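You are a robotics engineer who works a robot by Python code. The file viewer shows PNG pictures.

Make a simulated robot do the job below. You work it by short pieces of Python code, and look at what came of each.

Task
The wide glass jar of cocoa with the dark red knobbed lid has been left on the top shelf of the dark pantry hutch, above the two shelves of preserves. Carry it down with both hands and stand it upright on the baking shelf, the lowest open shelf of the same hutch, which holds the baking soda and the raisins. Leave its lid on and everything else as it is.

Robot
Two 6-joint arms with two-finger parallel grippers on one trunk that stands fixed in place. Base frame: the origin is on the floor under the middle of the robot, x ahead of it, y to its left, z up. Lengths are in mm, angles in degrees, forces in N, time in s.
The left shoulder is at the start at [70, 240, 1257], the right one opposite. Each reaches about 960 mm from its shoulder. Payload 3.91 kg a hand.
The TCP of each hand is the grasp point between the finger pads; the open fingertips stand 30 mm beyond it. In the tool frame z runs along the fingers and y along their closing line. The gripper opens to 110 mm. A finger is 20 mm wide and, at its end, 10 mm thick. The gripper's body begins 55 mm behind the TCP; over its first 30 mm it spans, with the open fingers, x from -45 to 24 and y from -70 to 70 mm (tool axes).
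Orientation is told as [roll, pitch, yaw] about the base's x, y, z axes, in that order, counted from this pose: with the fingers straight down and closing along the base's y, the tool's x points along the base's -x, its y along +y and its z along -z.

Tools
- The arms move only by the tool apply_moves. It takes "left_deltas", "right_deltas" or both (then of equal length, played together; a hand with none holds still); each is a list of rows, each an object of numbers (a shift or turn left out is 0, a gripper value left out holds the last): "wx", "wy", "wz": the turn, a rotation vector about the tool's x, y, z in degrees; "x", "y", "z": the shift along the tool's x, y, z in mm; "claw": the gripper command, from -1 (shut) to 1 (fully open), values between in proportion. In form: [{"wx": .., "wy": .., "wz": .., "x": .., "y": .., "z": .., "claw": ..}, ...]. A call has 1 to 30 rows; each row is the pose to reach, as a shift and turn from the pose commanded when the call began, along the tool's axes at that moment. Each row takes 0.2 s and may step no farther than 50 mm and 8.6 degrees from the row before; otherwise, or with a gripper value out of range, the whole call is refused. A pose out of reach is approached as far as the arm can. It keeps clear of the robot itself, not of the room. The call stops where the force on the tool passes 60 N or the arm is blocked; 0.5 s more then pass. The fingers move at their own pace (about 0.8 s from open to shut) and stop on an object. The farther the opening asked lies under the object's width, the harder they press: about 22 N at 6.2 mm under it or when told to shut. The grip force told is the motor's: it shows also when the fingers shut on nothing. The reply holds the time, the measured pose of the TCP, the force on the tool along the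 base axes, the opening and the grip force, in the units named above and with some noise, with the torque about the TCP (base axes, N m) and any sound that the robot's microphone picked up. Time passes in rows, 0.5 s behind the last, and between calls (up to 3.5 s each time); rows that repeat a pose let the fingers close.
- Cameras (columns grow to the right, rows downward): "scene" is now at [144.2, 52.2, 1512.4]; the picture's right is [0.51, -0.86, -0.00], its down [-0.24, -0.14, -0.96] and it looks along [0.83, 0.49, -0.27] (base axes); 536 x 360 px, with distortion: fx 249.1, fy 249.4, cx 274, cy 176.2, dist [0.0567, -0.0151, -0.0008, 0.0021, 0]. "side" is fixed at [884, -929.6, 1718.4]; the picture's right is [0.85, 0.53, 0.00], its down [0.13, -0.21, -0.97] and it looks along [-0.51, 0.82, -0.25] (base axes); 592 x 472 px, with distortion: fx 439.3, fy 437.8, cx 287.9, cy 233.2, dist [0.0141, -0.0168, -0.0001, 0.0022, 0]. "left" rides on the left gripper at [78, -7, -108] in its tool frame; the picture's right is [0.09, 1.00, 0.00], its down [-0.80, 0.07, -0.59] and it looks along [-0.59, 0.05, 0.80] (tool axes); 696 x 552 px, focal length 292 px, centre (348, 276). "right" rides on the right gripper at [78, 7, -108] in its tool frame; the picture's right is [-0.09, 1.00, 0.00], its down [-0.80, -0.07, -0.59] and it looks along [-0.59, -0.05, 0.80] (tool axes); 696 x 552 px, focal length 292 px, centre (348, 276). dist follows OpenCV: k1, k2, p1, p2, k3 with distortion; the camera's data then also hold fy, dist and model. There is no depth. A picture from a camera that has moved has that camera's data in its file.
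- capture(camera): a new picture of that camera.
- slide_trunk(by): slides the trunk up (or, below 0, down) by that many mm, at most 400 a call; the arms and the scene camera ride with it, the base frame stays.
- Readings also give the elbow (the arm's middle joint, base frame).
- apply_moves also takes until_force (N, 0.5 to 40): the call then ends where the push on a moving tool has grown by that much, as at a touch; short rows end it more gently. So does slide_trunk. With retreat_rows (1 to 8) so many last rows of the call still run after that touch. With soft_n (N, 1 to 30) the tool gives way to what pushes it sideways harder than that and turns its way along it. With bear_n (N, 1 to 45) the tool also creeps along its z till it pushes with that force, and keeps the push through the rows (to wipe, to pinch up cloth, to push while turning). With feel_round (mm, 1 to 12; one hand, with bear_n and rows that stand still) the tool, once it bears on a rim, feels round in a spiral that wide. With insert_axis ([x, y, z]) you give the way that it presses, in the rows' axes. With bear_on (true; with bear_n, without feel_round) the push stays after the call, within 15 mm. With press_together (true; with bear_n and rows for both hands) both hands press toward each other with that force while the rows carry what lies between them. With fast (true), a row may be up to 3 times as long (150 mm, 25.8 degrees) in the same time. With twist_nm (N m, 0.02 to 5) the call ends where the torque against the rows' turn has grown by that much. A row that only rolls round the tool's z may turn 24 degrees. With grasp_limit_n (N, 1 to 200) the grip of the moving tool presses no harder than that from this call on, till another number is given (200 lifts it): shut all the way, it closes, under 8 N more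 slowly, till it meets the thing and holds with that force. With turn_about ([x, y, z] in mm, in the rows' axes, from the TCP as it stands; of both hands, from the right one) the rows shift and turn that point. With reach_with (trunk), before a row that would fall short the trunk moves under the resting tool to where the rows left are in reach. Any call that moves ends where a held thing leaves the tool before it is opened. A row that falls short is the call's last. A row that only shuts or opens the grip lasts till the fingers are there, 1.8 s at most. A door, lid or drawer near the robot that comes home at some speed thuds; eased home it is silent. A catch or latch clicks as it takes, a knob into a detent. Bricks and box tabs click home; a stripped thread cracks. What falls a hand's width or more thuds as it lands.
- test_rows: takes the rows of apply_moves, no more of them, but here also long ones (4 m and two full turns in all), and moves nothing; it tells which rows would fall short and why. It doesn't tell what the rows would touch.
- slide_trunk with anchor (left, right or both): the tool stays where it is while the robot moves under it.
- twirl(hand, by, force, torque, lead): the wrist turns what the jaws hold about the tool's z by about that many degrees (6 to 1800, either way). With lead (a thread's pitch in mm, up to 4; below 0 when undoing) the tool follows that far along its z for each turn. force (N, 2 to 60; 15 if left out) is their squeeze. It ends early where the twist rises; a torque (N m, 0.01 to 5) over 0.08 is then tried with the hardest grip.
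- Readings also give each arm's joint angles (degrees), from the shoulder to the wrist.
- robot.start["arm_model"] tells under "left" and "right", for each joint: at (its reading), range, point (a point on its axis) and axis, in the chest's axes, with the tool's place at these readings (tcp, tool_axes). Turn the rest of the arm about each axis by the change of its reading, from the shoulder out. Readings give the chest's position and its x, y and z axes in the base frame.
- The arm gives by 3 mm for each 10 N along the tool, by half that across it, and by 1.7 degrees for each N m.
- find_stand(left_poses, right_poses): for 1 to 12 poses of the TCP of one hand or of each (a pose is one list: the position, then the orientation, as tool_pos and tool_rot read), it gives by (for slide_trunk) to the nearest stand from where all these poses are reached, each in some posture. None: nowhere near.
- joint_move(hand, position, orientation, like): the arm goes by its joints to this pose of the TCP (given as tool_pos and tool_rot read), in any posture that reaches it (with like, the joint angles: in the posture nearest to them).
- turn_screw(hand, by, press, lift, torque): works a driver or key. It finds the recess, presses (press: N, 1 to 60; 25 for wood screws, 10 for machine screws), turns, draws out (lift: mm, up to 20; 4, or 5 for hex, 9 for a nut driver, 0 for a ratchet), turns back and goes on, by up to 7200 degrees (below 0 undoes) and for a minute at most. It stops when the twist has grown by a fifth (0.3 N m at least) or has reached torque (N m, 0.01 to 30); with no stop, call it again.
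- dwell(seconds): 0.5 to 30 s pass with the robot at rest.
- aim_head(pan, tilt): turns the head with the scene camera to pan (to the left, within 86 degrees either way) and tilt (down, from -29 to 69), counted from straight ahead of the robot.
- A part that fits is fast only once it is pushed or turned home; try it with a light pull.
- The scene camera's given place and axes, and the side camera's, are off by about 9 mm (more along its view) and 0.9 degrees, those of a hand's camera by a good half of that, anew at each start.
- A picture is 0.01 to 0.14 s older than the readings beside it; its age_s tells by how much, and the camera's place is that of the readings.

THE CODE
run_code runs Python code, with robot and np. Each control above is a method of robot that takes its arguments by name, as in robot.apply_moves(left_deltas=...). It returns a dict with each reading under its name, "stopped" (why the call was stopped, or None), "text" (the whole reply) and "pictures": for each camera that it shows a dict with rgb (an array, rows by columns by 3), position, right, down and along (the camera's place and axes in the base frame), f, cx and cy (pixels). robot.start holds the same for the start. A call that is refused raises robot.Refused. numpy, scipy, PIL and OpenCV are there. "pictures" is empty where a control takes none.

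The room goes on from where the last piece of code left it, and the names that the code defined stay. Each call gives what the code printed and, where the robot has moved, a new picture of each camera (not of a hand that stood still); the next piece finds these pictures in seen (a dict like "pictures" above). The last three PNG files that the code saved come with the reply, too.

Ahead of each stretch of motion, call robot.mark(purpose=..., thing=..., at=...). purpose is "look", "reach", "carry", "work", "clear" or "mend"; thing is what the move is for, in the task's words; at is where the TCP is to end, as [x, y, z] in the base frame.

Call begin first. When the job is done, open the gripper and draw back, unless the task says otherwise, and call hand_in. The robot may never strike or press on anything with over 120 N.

Request:
begin()

```text
The code runs in /workdir/runs/start0.
clock: 0.0
left_tool_pos: [600.4, 240.8, 829.7]
left_tool_rot: [0.1, 0.1, 0.0]
left_force: [-0.3, -0.3, 0.1]
left_moment: [0.01, 0.0, -0.01]
left_grip_width: 109.9
left_finger_force: 0.1
left_joint angles: [24.8, 0.0, 0.0, 89.1, 0.1, -113.8, 0.0]
left_elbow: [260.8, 239.2, 893.4]
right_tool_pos: [353.2, -530.1, 1439.6]
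right_tool_rot: [-0.1, -0.1, 0.1]
right_force: [1.0, -0.2, -0.7]
right_moment: [-0.06, -0.01, -0.03]
right_grip_width: 110.0
right_finger_force: 0.1
right_joint angles: [17.8, 133.1, 0.0, 95.5, 134.2, -103.9, 4.1]
right_elbow: [2.2, -540.2, 1528.6]
trunk travel left (down, up): [-752.0, 188.0]
chest position: [2.8, -0.5, 1257.3]
chest axes: [[1.0, 0.0, -0.0021], [0.0, 1.0, 0.0012], [0.0021, -0.0012, 1.0]]
head pan, tilt: [30.7, 15.8]
at 0 s; pictures: scene, right, left, side
```

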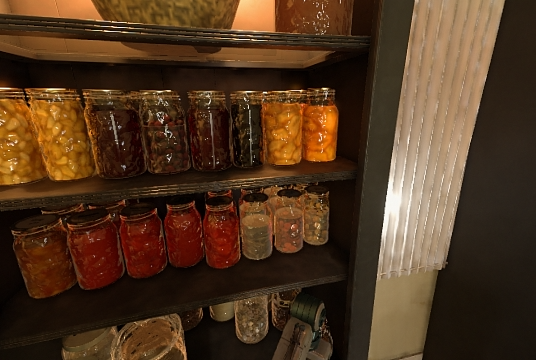

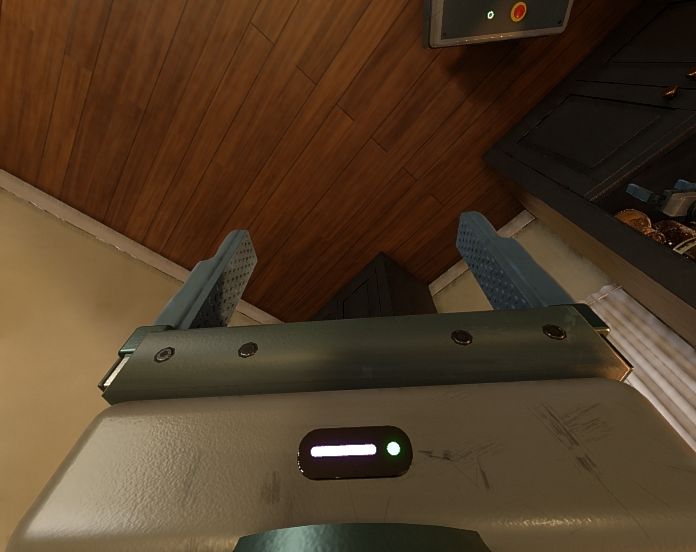

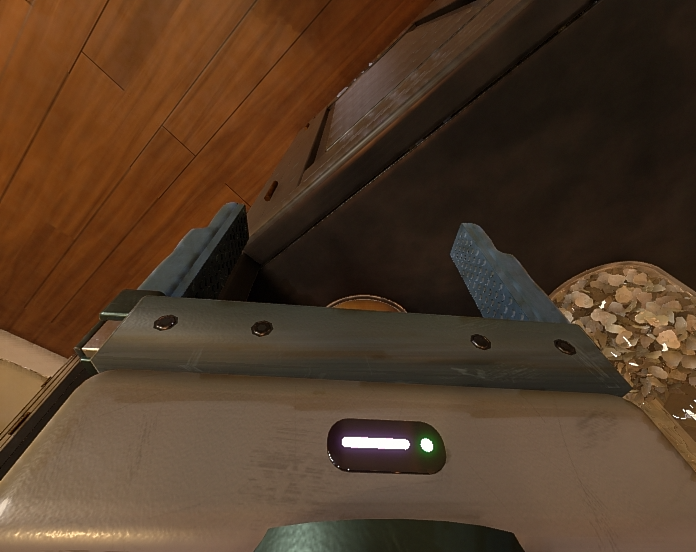

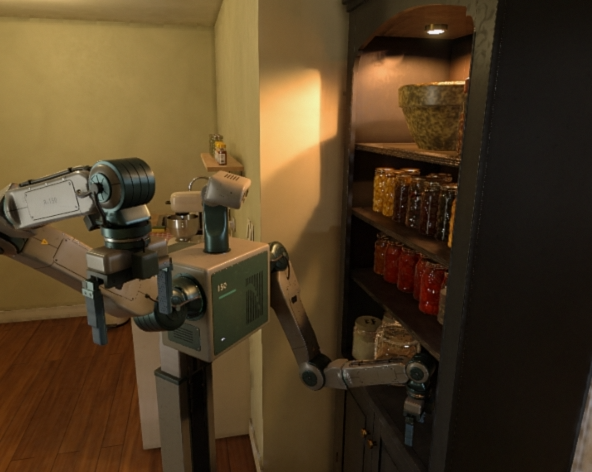

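```python
from PIL import Image
import json
s=robot.start
print(s.keys())
for k,v in s['pictures'].items():
    print(k,{a:(b if a!='rgb' else b.shape) for a,b in v.items()})
print(s['arm_model'])
def save(p,name,scale=2,box=None,gamma=1.0):
    a=p['rgb'] if isinstance(p,dict) else p
    a=(255*(a/255.)**gamma).astype(np.uint8)
    im=Image.fromarray(a)
    if box: im=im.crop(box)
    im=im.resize((int(im.width*scale),int(im.height*scale)),Image.BICUBIC)
    im.save(name)
save(s['pictures']['scene'],'a.png',2.5,gamma=0.65)
save(s['pictures']['side'],'b.png',2.5,gamma=0.65)
```

```text
dict_keys(['stopped', 'text', 'clock', 'left_tool_pos', 'left_tool_rot', 'left_force', 'left_moment', 'left_grip_width', 'left_finger_force', 'left_joint angles', 'left_elbow', 'right_tool_pos', 'right_tool_rot', 'right_force', 'right_moment', 'right_grip_width', 'right_finger_force', 'right_joint angles', 'right_elbow', 'trunk travel left (down, up)', 'chest position', 'chest axes', 'head pan, tilt', 'pictures', 'arm_model'])
scene {'position': array([ 144.2,   52.2, 1512.4]), 'right': array([ 0.5106, -0.8598, -0.0021]), 'down': array([-0.2369, -0.1383, -0.9616]), 'along': array([ 0.8265,  0.4915, -0.2743]), 'f': 249.1, 'cx': 274.0, 'cy': 176.2, 'fy': 249.4, 'dist': array([ 0.0567, -0.0151, -0.0008,  0.0021,  0.    ]), 'model': 'radial', 'age_s': 0.053, 'rgb': (360, 536, 3)}
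right {'position': array([ 275. , -523.5, 1548.8]), 'right': array([8.790e-02, 9.961e-01, 1.000e-04]), 'down': array([ 0.8015, -0.0709,  0.5938]), 'along': array([ 0.5915, -0.0521, -0.8046]), 'f': 292.5, 'cx': 348.0, 'cy': 276.0, 'age_s': 0.039, 'rgb': (552, 696, 3)}
left {'position': array([523. , 231.9, 936.9]), 'right': array([-8.670e-02,  9.962e-01,  7.000e-04]), 'down': array([0.8024, 0.0695, 0.5928]), 'along': array([ 0.5905,  0.052 , -0.8054]), 'f': 292.5, 'cx': 348.0, 'cy': 276.0, 'age_s': 0.043, 'rgb': (552, 696, 3)}
side {'position': array([ 884. , -929.6, 1718.4]), 'right': array([0.8508, 0.5255, 0.    ]), 'down': array([ 0.1304, -0.2112, -0.9687]), 'along': array([-0.509 ,  0.8242, -0.2482]), 'f': 439.3, 'cx': 287.9, 'cy': 233.2, 'fy': 437.8, 'dist': array([ 0.0141, -0.0168, -0.0001,  0.0022,  0.    ]), 'model': 'radial', 'age_s': 0.086, 'rgb': (472, 592, 3)}
{'left': {'at': [24.8, 0.04, 0.0, 89.1, 0.05, -113.84, 0.03], 'range': [[-66.0, 170.0], [-23.0, 147.0], [0.0, 0.0], [2.0, 144.0], [-164.0, 164.0], [-115.0, 115.0], [-172.0, 172.0]], 'point': [[67.3, 167.3, 0.6], [67.3, 241.5, 0.5], [119.1, 241.5, -111.0], [258.2, 241.4, -362.9], [371.5, 241.5, -334.2], [595.1, 241.6, -234.6], [595.3, 241.5, -289.6]], 'axis': [[0.0, -1.0, 0.0012], [0.9069, 0.0005, 0.4213], [0.0, 0.0, 0.0], [0.0003, -1.0, 0.0005], [-0.9134, -0.0005, -0.4071], [-0.0001, -1.0, 0.0014], [-0.0033, 0.0014, 1.0]], 'slides': [False, False, False, False, False, False, False], 'tcp': [595.8, 241.3, -424.6], 'tool_axes': [[-1.0, -0.0004, -0.0033], [-0.0004, 1.0, -0.0014], [0.0033, -0.0014, -1.0]]}, 'right': {'at': [17.81, 133.06, 0.0, 95.47, 134.16, -103.95, 4.11], 'range': [[-66.0, 170.0], [-23.0, 147.0], [0.0, 0.0], [2.0, 144.0], [-164.0, 164.0], [-115.0, 115.0], [-172.0, 172.0]], 'point': [[67.3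, -164.3, 1.0], [67.3, -238.5, 1.1], [41.4, -328.2, 81.1], [0.1, -537.7, 274.0], [109.2, -544.2, 315.7], [345.9, -527.0, 375.5], [346.1, -527.1, 320.5]], 'axis': [[0.0, -1.0, 0.0012], [-0.9514, -0.0004, -0.3079], [0.0, 0.0, 0.0], [-0.225, 0.6836, 0.6943], [0.9671, 0.07, 0.2445], [0.0717, -0.9974, 0.0019], [0.0037, -0.0016, -1.0]], 'slides': [False, False, False, False, False, False, False], 'tcp': [346.6, -527.3, 185.5], 'tool_axes': [[-1.0, 0.0, -0.0037], [0.0, 1.0, -0.0016], [0.0037, -0.0016, -1.0]]}}
at 0 s; pictures: a.png, b.png
```

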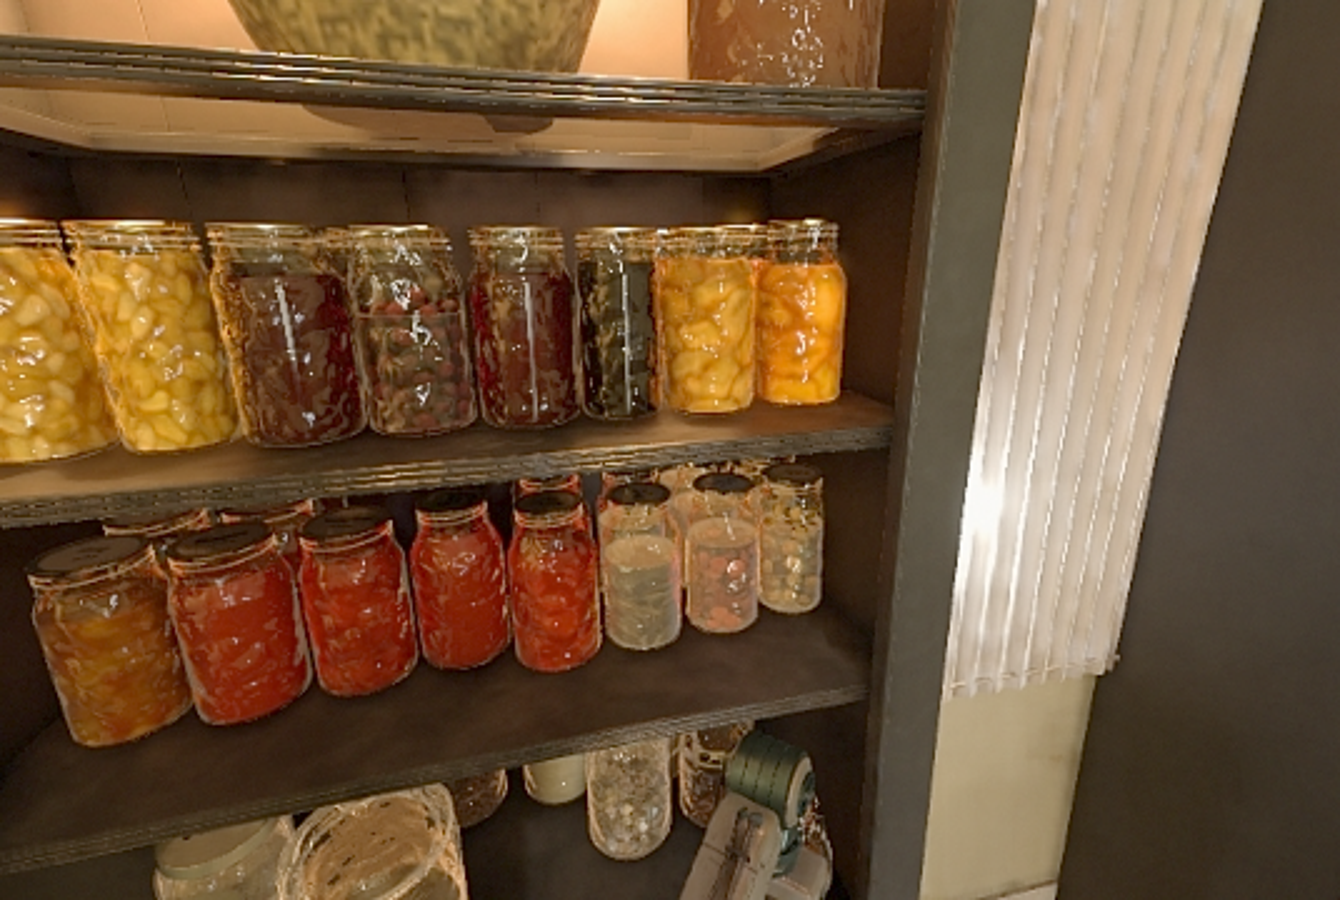

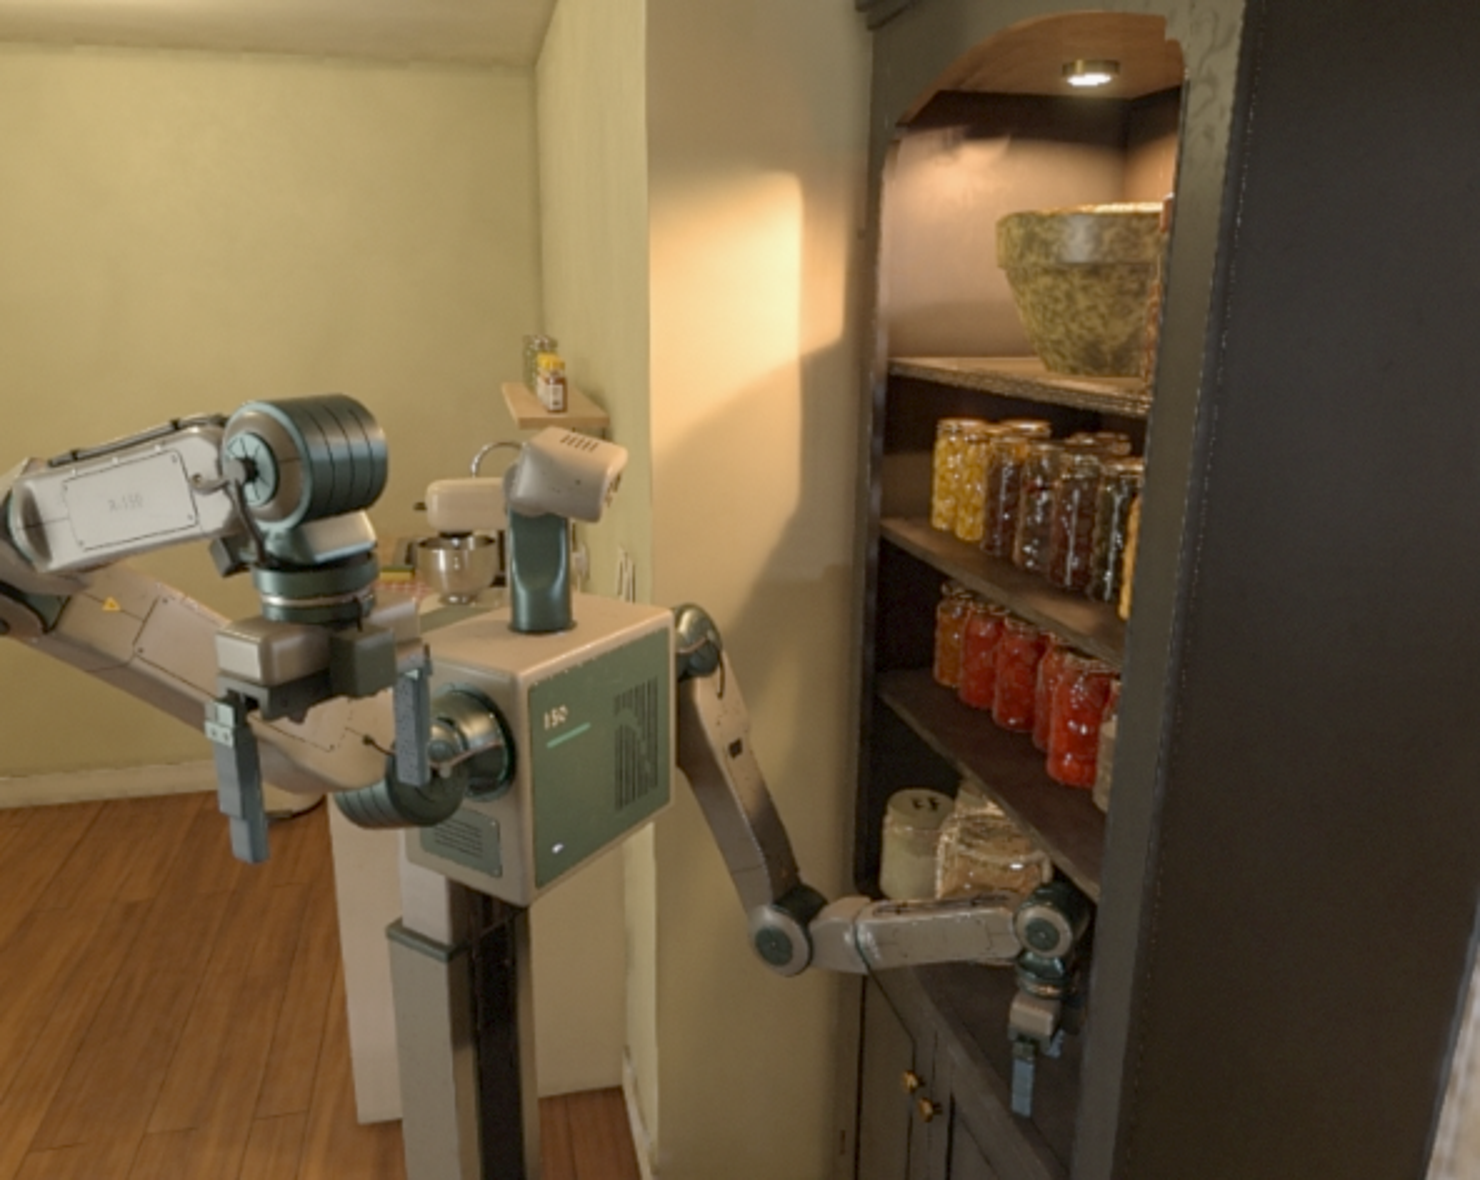

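```python
import cv2
P={}
P['scene0']=s['pictures']['scene'];P['side0']=s['pictures']['side'];P['left0']=s['pictures']['left'];P['right0']=s['pictures']['right']
robot.mark(purpose="look",thing="cocoa jar on the top shelf",at=[600,241,830])
r=robot.aim_head(pan=28,tilt=-15)
print(r['text'])
P['up']=robot.capture(camera='scene')['pictures']['scene']
robot.mark(purpose="look",thing="baking shelf",at=[600,241,830])
r=robot.aim_head(pan=35,tilt=45)
P['down']=robot.capture(camera='scene')['pictures']['scene']
save(P['up'],'a.png',2.5,gamma=0.7)
save(P['down'],'b.png',2.5,gamma=0.6)
```

```text
clock: 1.4
left_tool_pos: [600.8, 240.8, 829.6]
left_tool_rot: [0.1, 0.1, 0.0]
left_force: [0.7, 0.2, 0.0]
left_moment: [-0.01, 0.03, 0.02]
left_grip_width: 109.9
left_finger_force: 0.0
left_joint angles: [24.9, 0.0, 0.0, 89.0, 0.0, -113.8, 0.0]
left_elbow: [257.8, 239.1, 894.8]
right_tool_pos: [353.5, -529.9, 1439.4]
right_tool_rot: [0.0, 0.0, 0.1]
right_force: [0.2, 0.1, -0.2]
right_moment: [-0.02, -0.04, 0.0]
right_grip_width: 110.0
right_finger_force: 0.0
right_joint angles: [17.7, 133.1, 0.0, 95.4, 134.2, -103.9, 4.1]
right_elbow: [5.5, -540.7, 1530.9]
trunk travel left (down, up): [-752.0, 188.0]
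chest position: [2.8, -0.5, 1257.3]
chest axes: [[1.0, 0.0, -0.0022], [0.0, 1.0, 0.0012], [0.0022, -0.0012, 1.0]]
head pan, tilt: [28.1, -15.0]
at 3 s; pictures: scene, side, a.png, b.png
```

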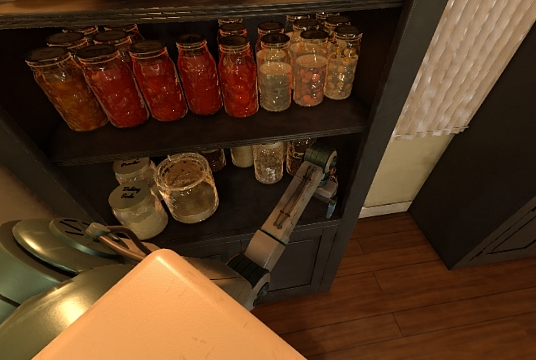

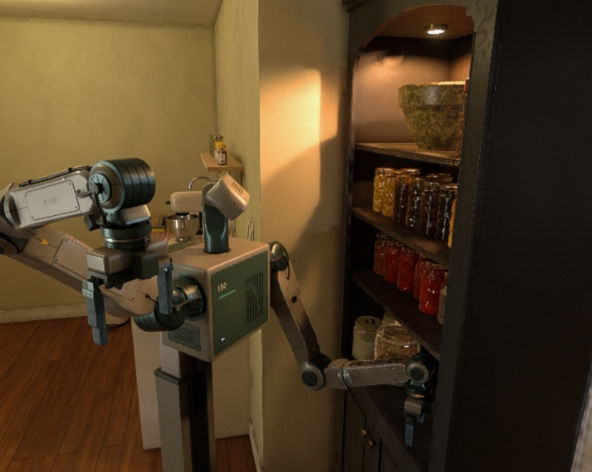

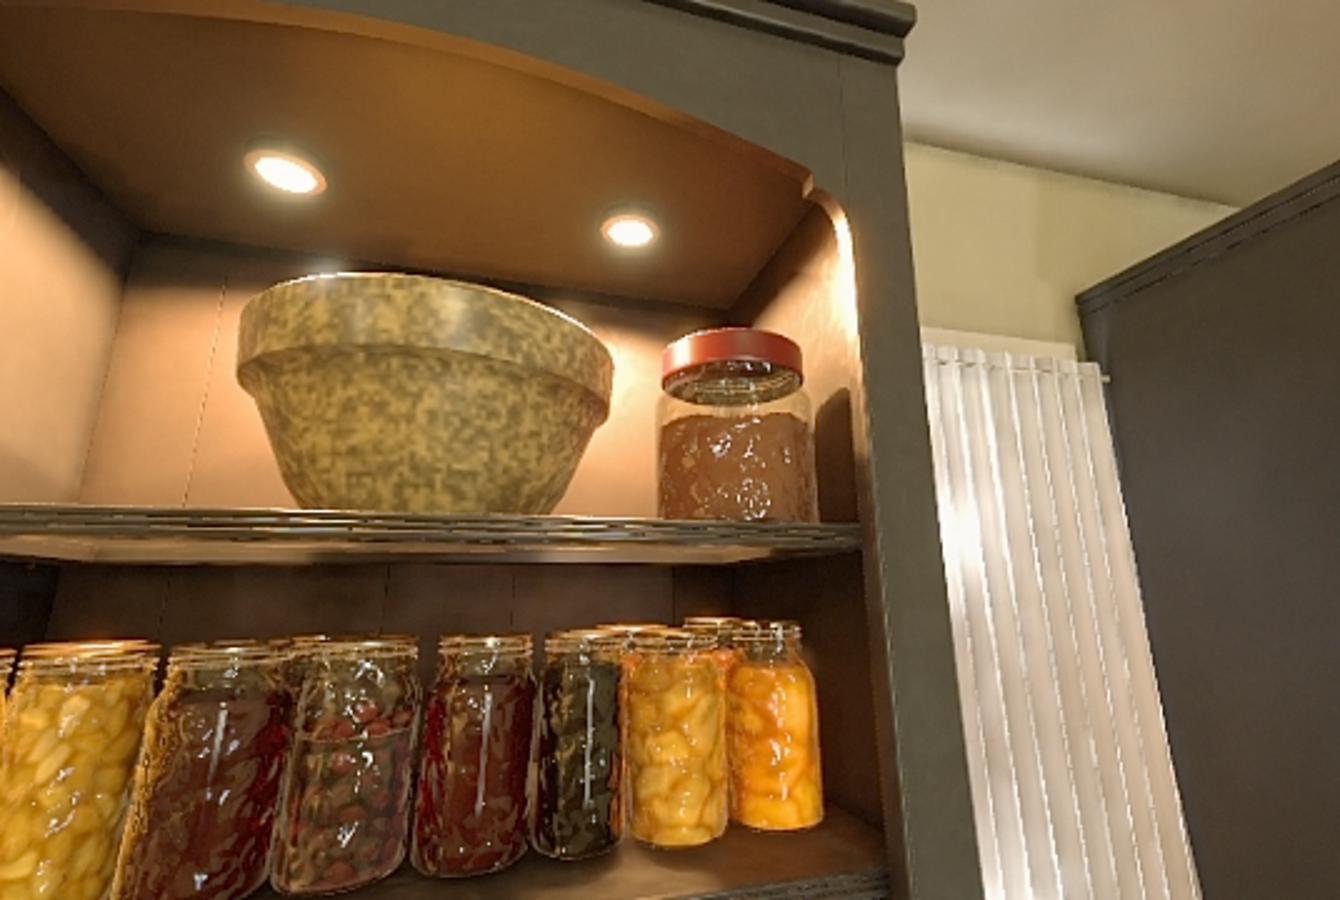

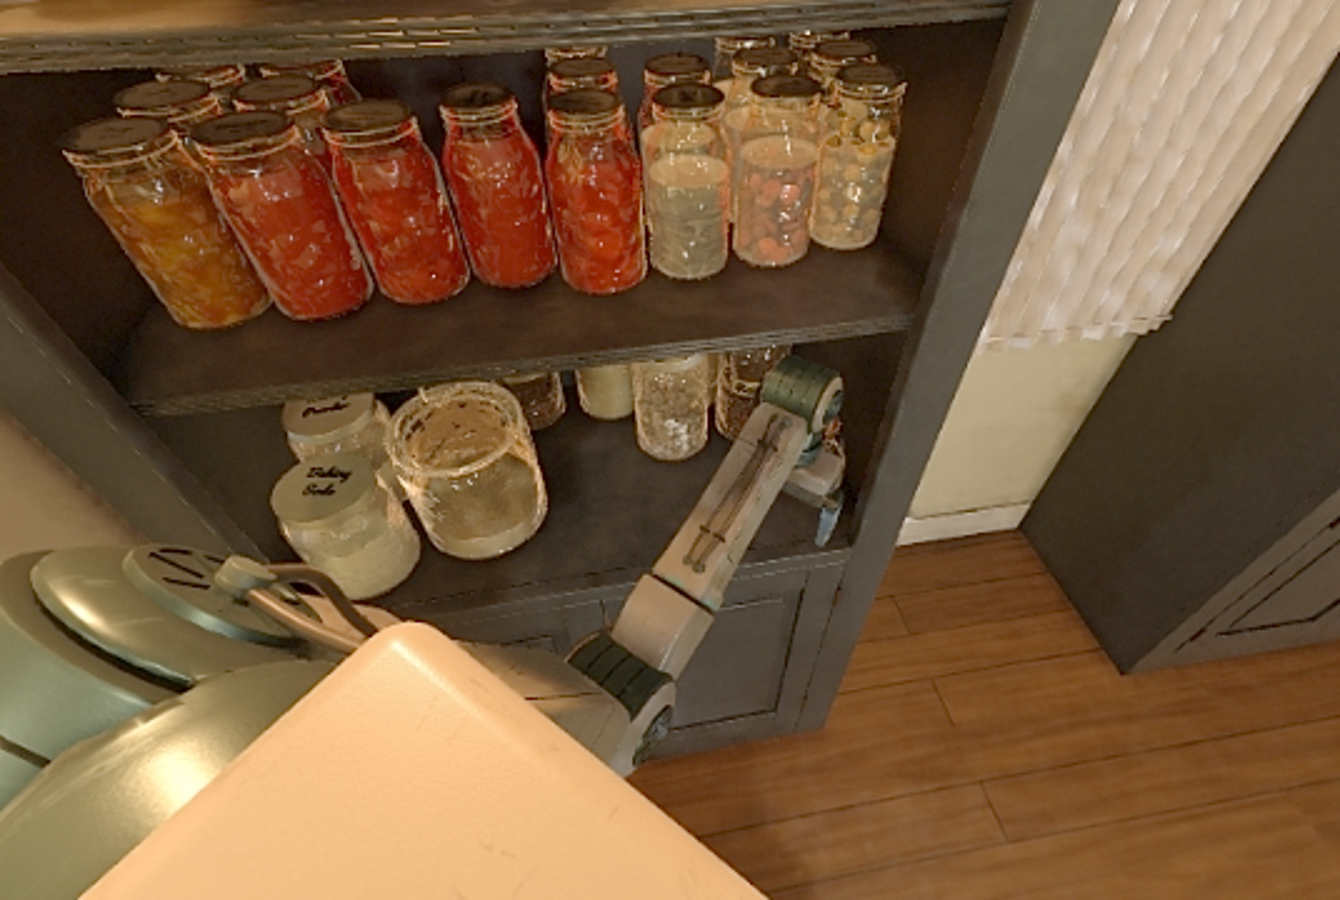

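```python
from scipy.spatial.transform import Rotation as Rot
from scipy.optimize import least_squares
from PIL import ImageDraw
def Kd(p):
    K=np.array([[p['f'],0,p['cx']],[0,p.get('fy',p['f']),p['cy']],[0,0,1.]])
    d=np.array(p.get('dist',np.zeros(5)),float)
    return K,d
def Rm(p): return np.array([p['right'],p['down'],p['along']],float)
def ray(p,u,v):
    K,d=Kd(p)
    x=cv2.undistortPointsIter(np.array([[[u,v]]],float),K,d,None,None,(3,50,1e-8))[0,0]
    w=Rm(p).T@np.array([x[0],x[1],1.]);return np.array(p['position'],float),w/np.linalg.norm(w)
def proj(p,X):
    K,d=Kd(p);X=np.atleast_2d(np.array(X,float))
    c=(X-p['position'])@Rm(p).T
    uv=cv2.projectPoints(c,np.zeros(3),np.zeros(3),K,d)[0][:,0]
    uv[c[:,2]<=1]=np.nan
    return uv
def tri(*obs):
    A=np.zeros((3,3));b=np.zeros(3);R=[ray(*o) for o in obs]
    for o,w in R:
        M=np.eye(3)-np.outer(w,w);A+=M;b+=M@o
    X=np.linalg.solve(A,b)
    return X,[round(float(np.linalg.norm(np.cross(X-o,w))),1) for o,w in R]
def onz(p,u,v,z):
    o,w=ray(p,u,v);return o+w*(z-o[2])/w[2]
def zoom(p,name,box,scale=6,gamma=0.6,step=10,lines=None,pts=None):
    a=(255*(p['rgb']/255.)**gamma).astype(np.uint8)
    im=Image.fromarray(a).crop(box);im=im.resize((int(im.width*scale),int(im.height*scale)),Image.BICUBIC)
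    d=ImageDraw.Draw(im)
    T=lambda q:((q[0]+.5-box[0])*scale,(q[1]+.5-box[1])*scale)
    if step:
        for x in range((box[0]//step+1)*step,box[2],step):
            X=T((x,0))[0];d.line([(X,0),(X,8)],fill=(0,255,255));d.text((X+2,8),str(x),fill=(0,255,255))
            for y in range((box[1]//step+1)*step,box[3],step):
                Y=T((0,y))[1];d.ellipse([X-1,Y-1,X+1,Y+1],fill=(0,255,255))
        for y in range((box[1]//step+1)*step,box[3],step):
            Y=T((0,y))[1];d.line([(0,Y),(8,Y)],fill=(0,255,255));d.text((10,Y-5),str(y),fill=(0,255,255))
    for L in (lines or []):
        uv=proj(p,L)
        for a_,b_ in zip(uv[:-1],uv[1:]):
            if np.all(np.isfinite([a_,b_])) and np.abs([a_,b_]).max()<1500: d.line([T(a_),T(b_)],fill=(0,255,0))
    for q in (pts or []):
        x,y=T(proj(p,q)[0]);d.ellipse([x-3,y-3,x+3,y+3],outline=(255,0,255))
    im.save(name)
zoom(P['side0'],'a.png',(335,0,515,240),5.5)
zoom(P['side0'],'b.png',(325,232,505,472),5.5,gamma=0.5)
zoom(P['up'],'c.png',(220,50,400,240),7)
```

```text
at 3 s; pictures: a.png, b.png, c.png
```

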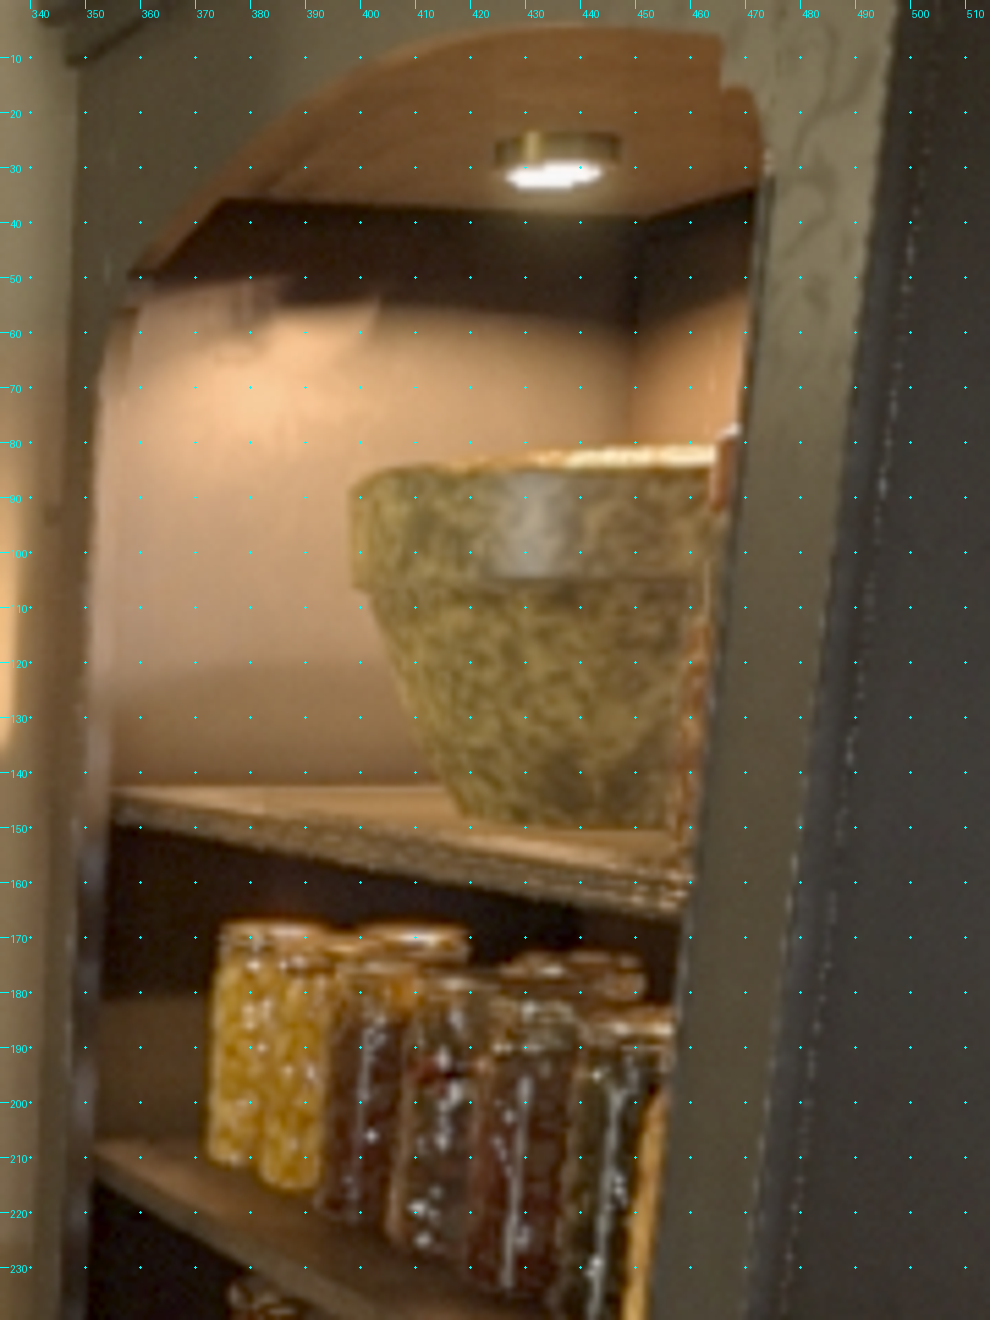

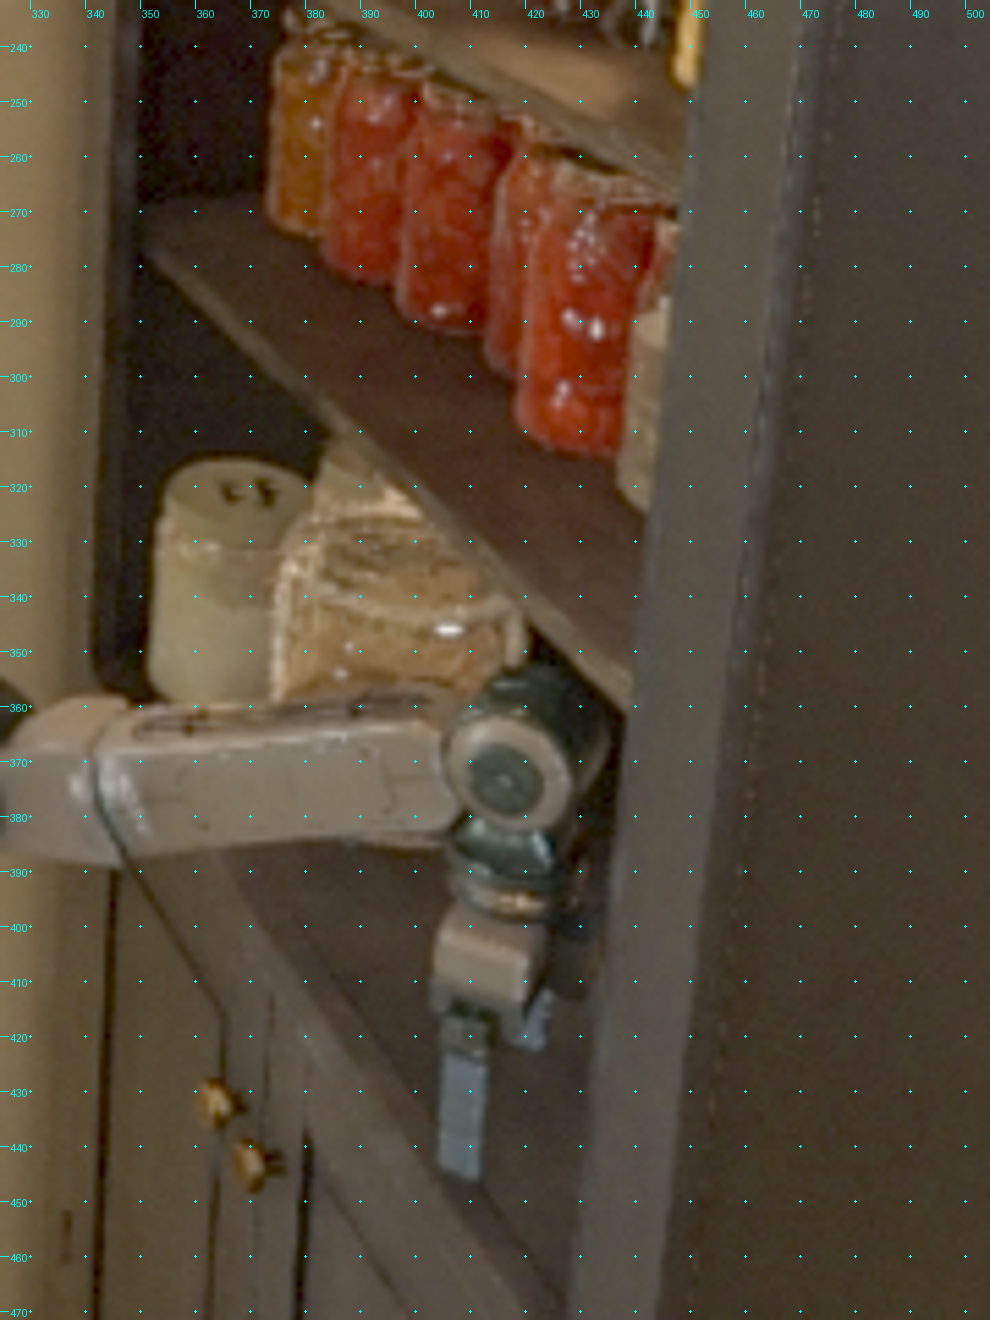

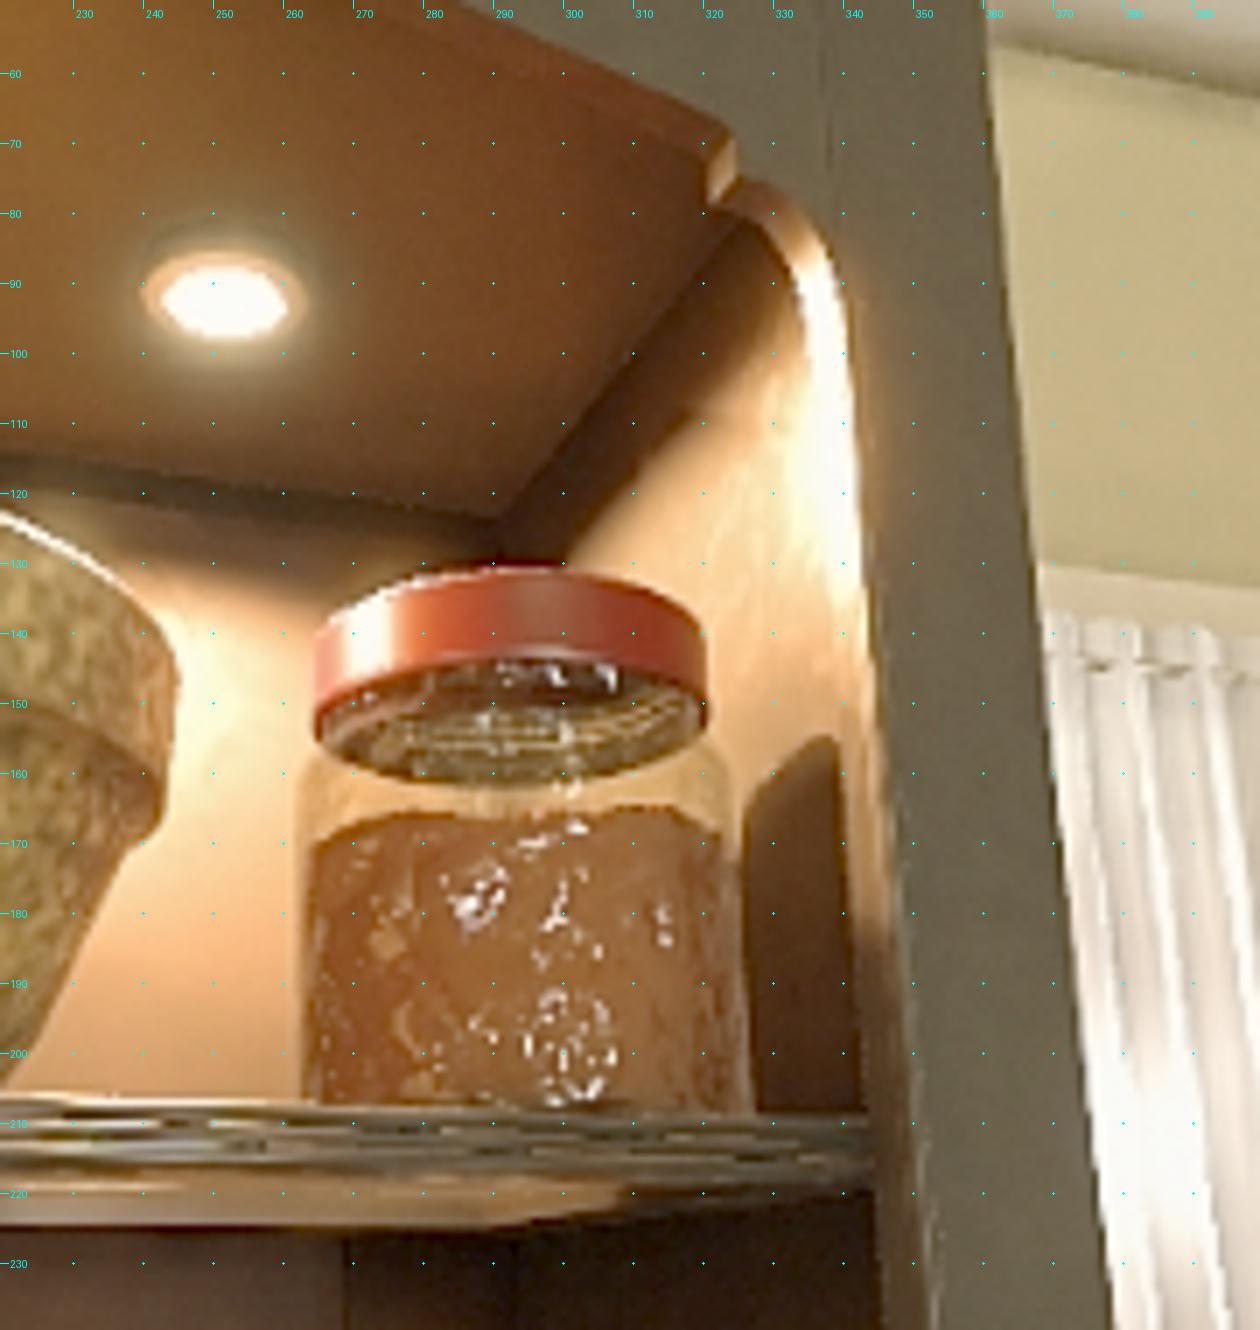

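```python
print(tri((P['side0'],465.5,6.5),(P['up'],324,68.5)))
print(tri((P['side0'],465.5,15.8),(P['up'],324.8,75)))
print('light',tri((P['side0'],435.5,31.5),(P['up'],114.5,69)))
print('backleft ceil',tri((P['side0'],451,39),(P['up'],56,92)))
print('lefttip',tri((P['side0'],408,446),(P['down'],328,217.5)))
zoom(P['down'],'a.png',(220,100,420,310),6,gamma=0.5)
zoom(P['down'],'b.png',(30,100,270,290),5.5,gamma=0.5)
zoom(P['scene0'],'c.png',(230,0,430,300),4.5,gamma=0.5)
```

```text
(array([ 652.66824731,  181.31323289, 1966.95908247]), [5.7, 5.7])
(array([ 654.14738742,  180.65518412, 1948.71102416]), [6.7, 6.7])
light (array([ 456.86011663,  697.97449423, 2015.50028928]), [7.1, 7.1])
backleft ceil (array([ 445.91375995,  988.73189414, 2031.12605038]), [3.2, 3.2])
lefttip (array([610.68703497, 179.32843939, 801.46626198]), [2.8, 2.8])
at 3 s; pictures: a.png, b.png, c.png
```

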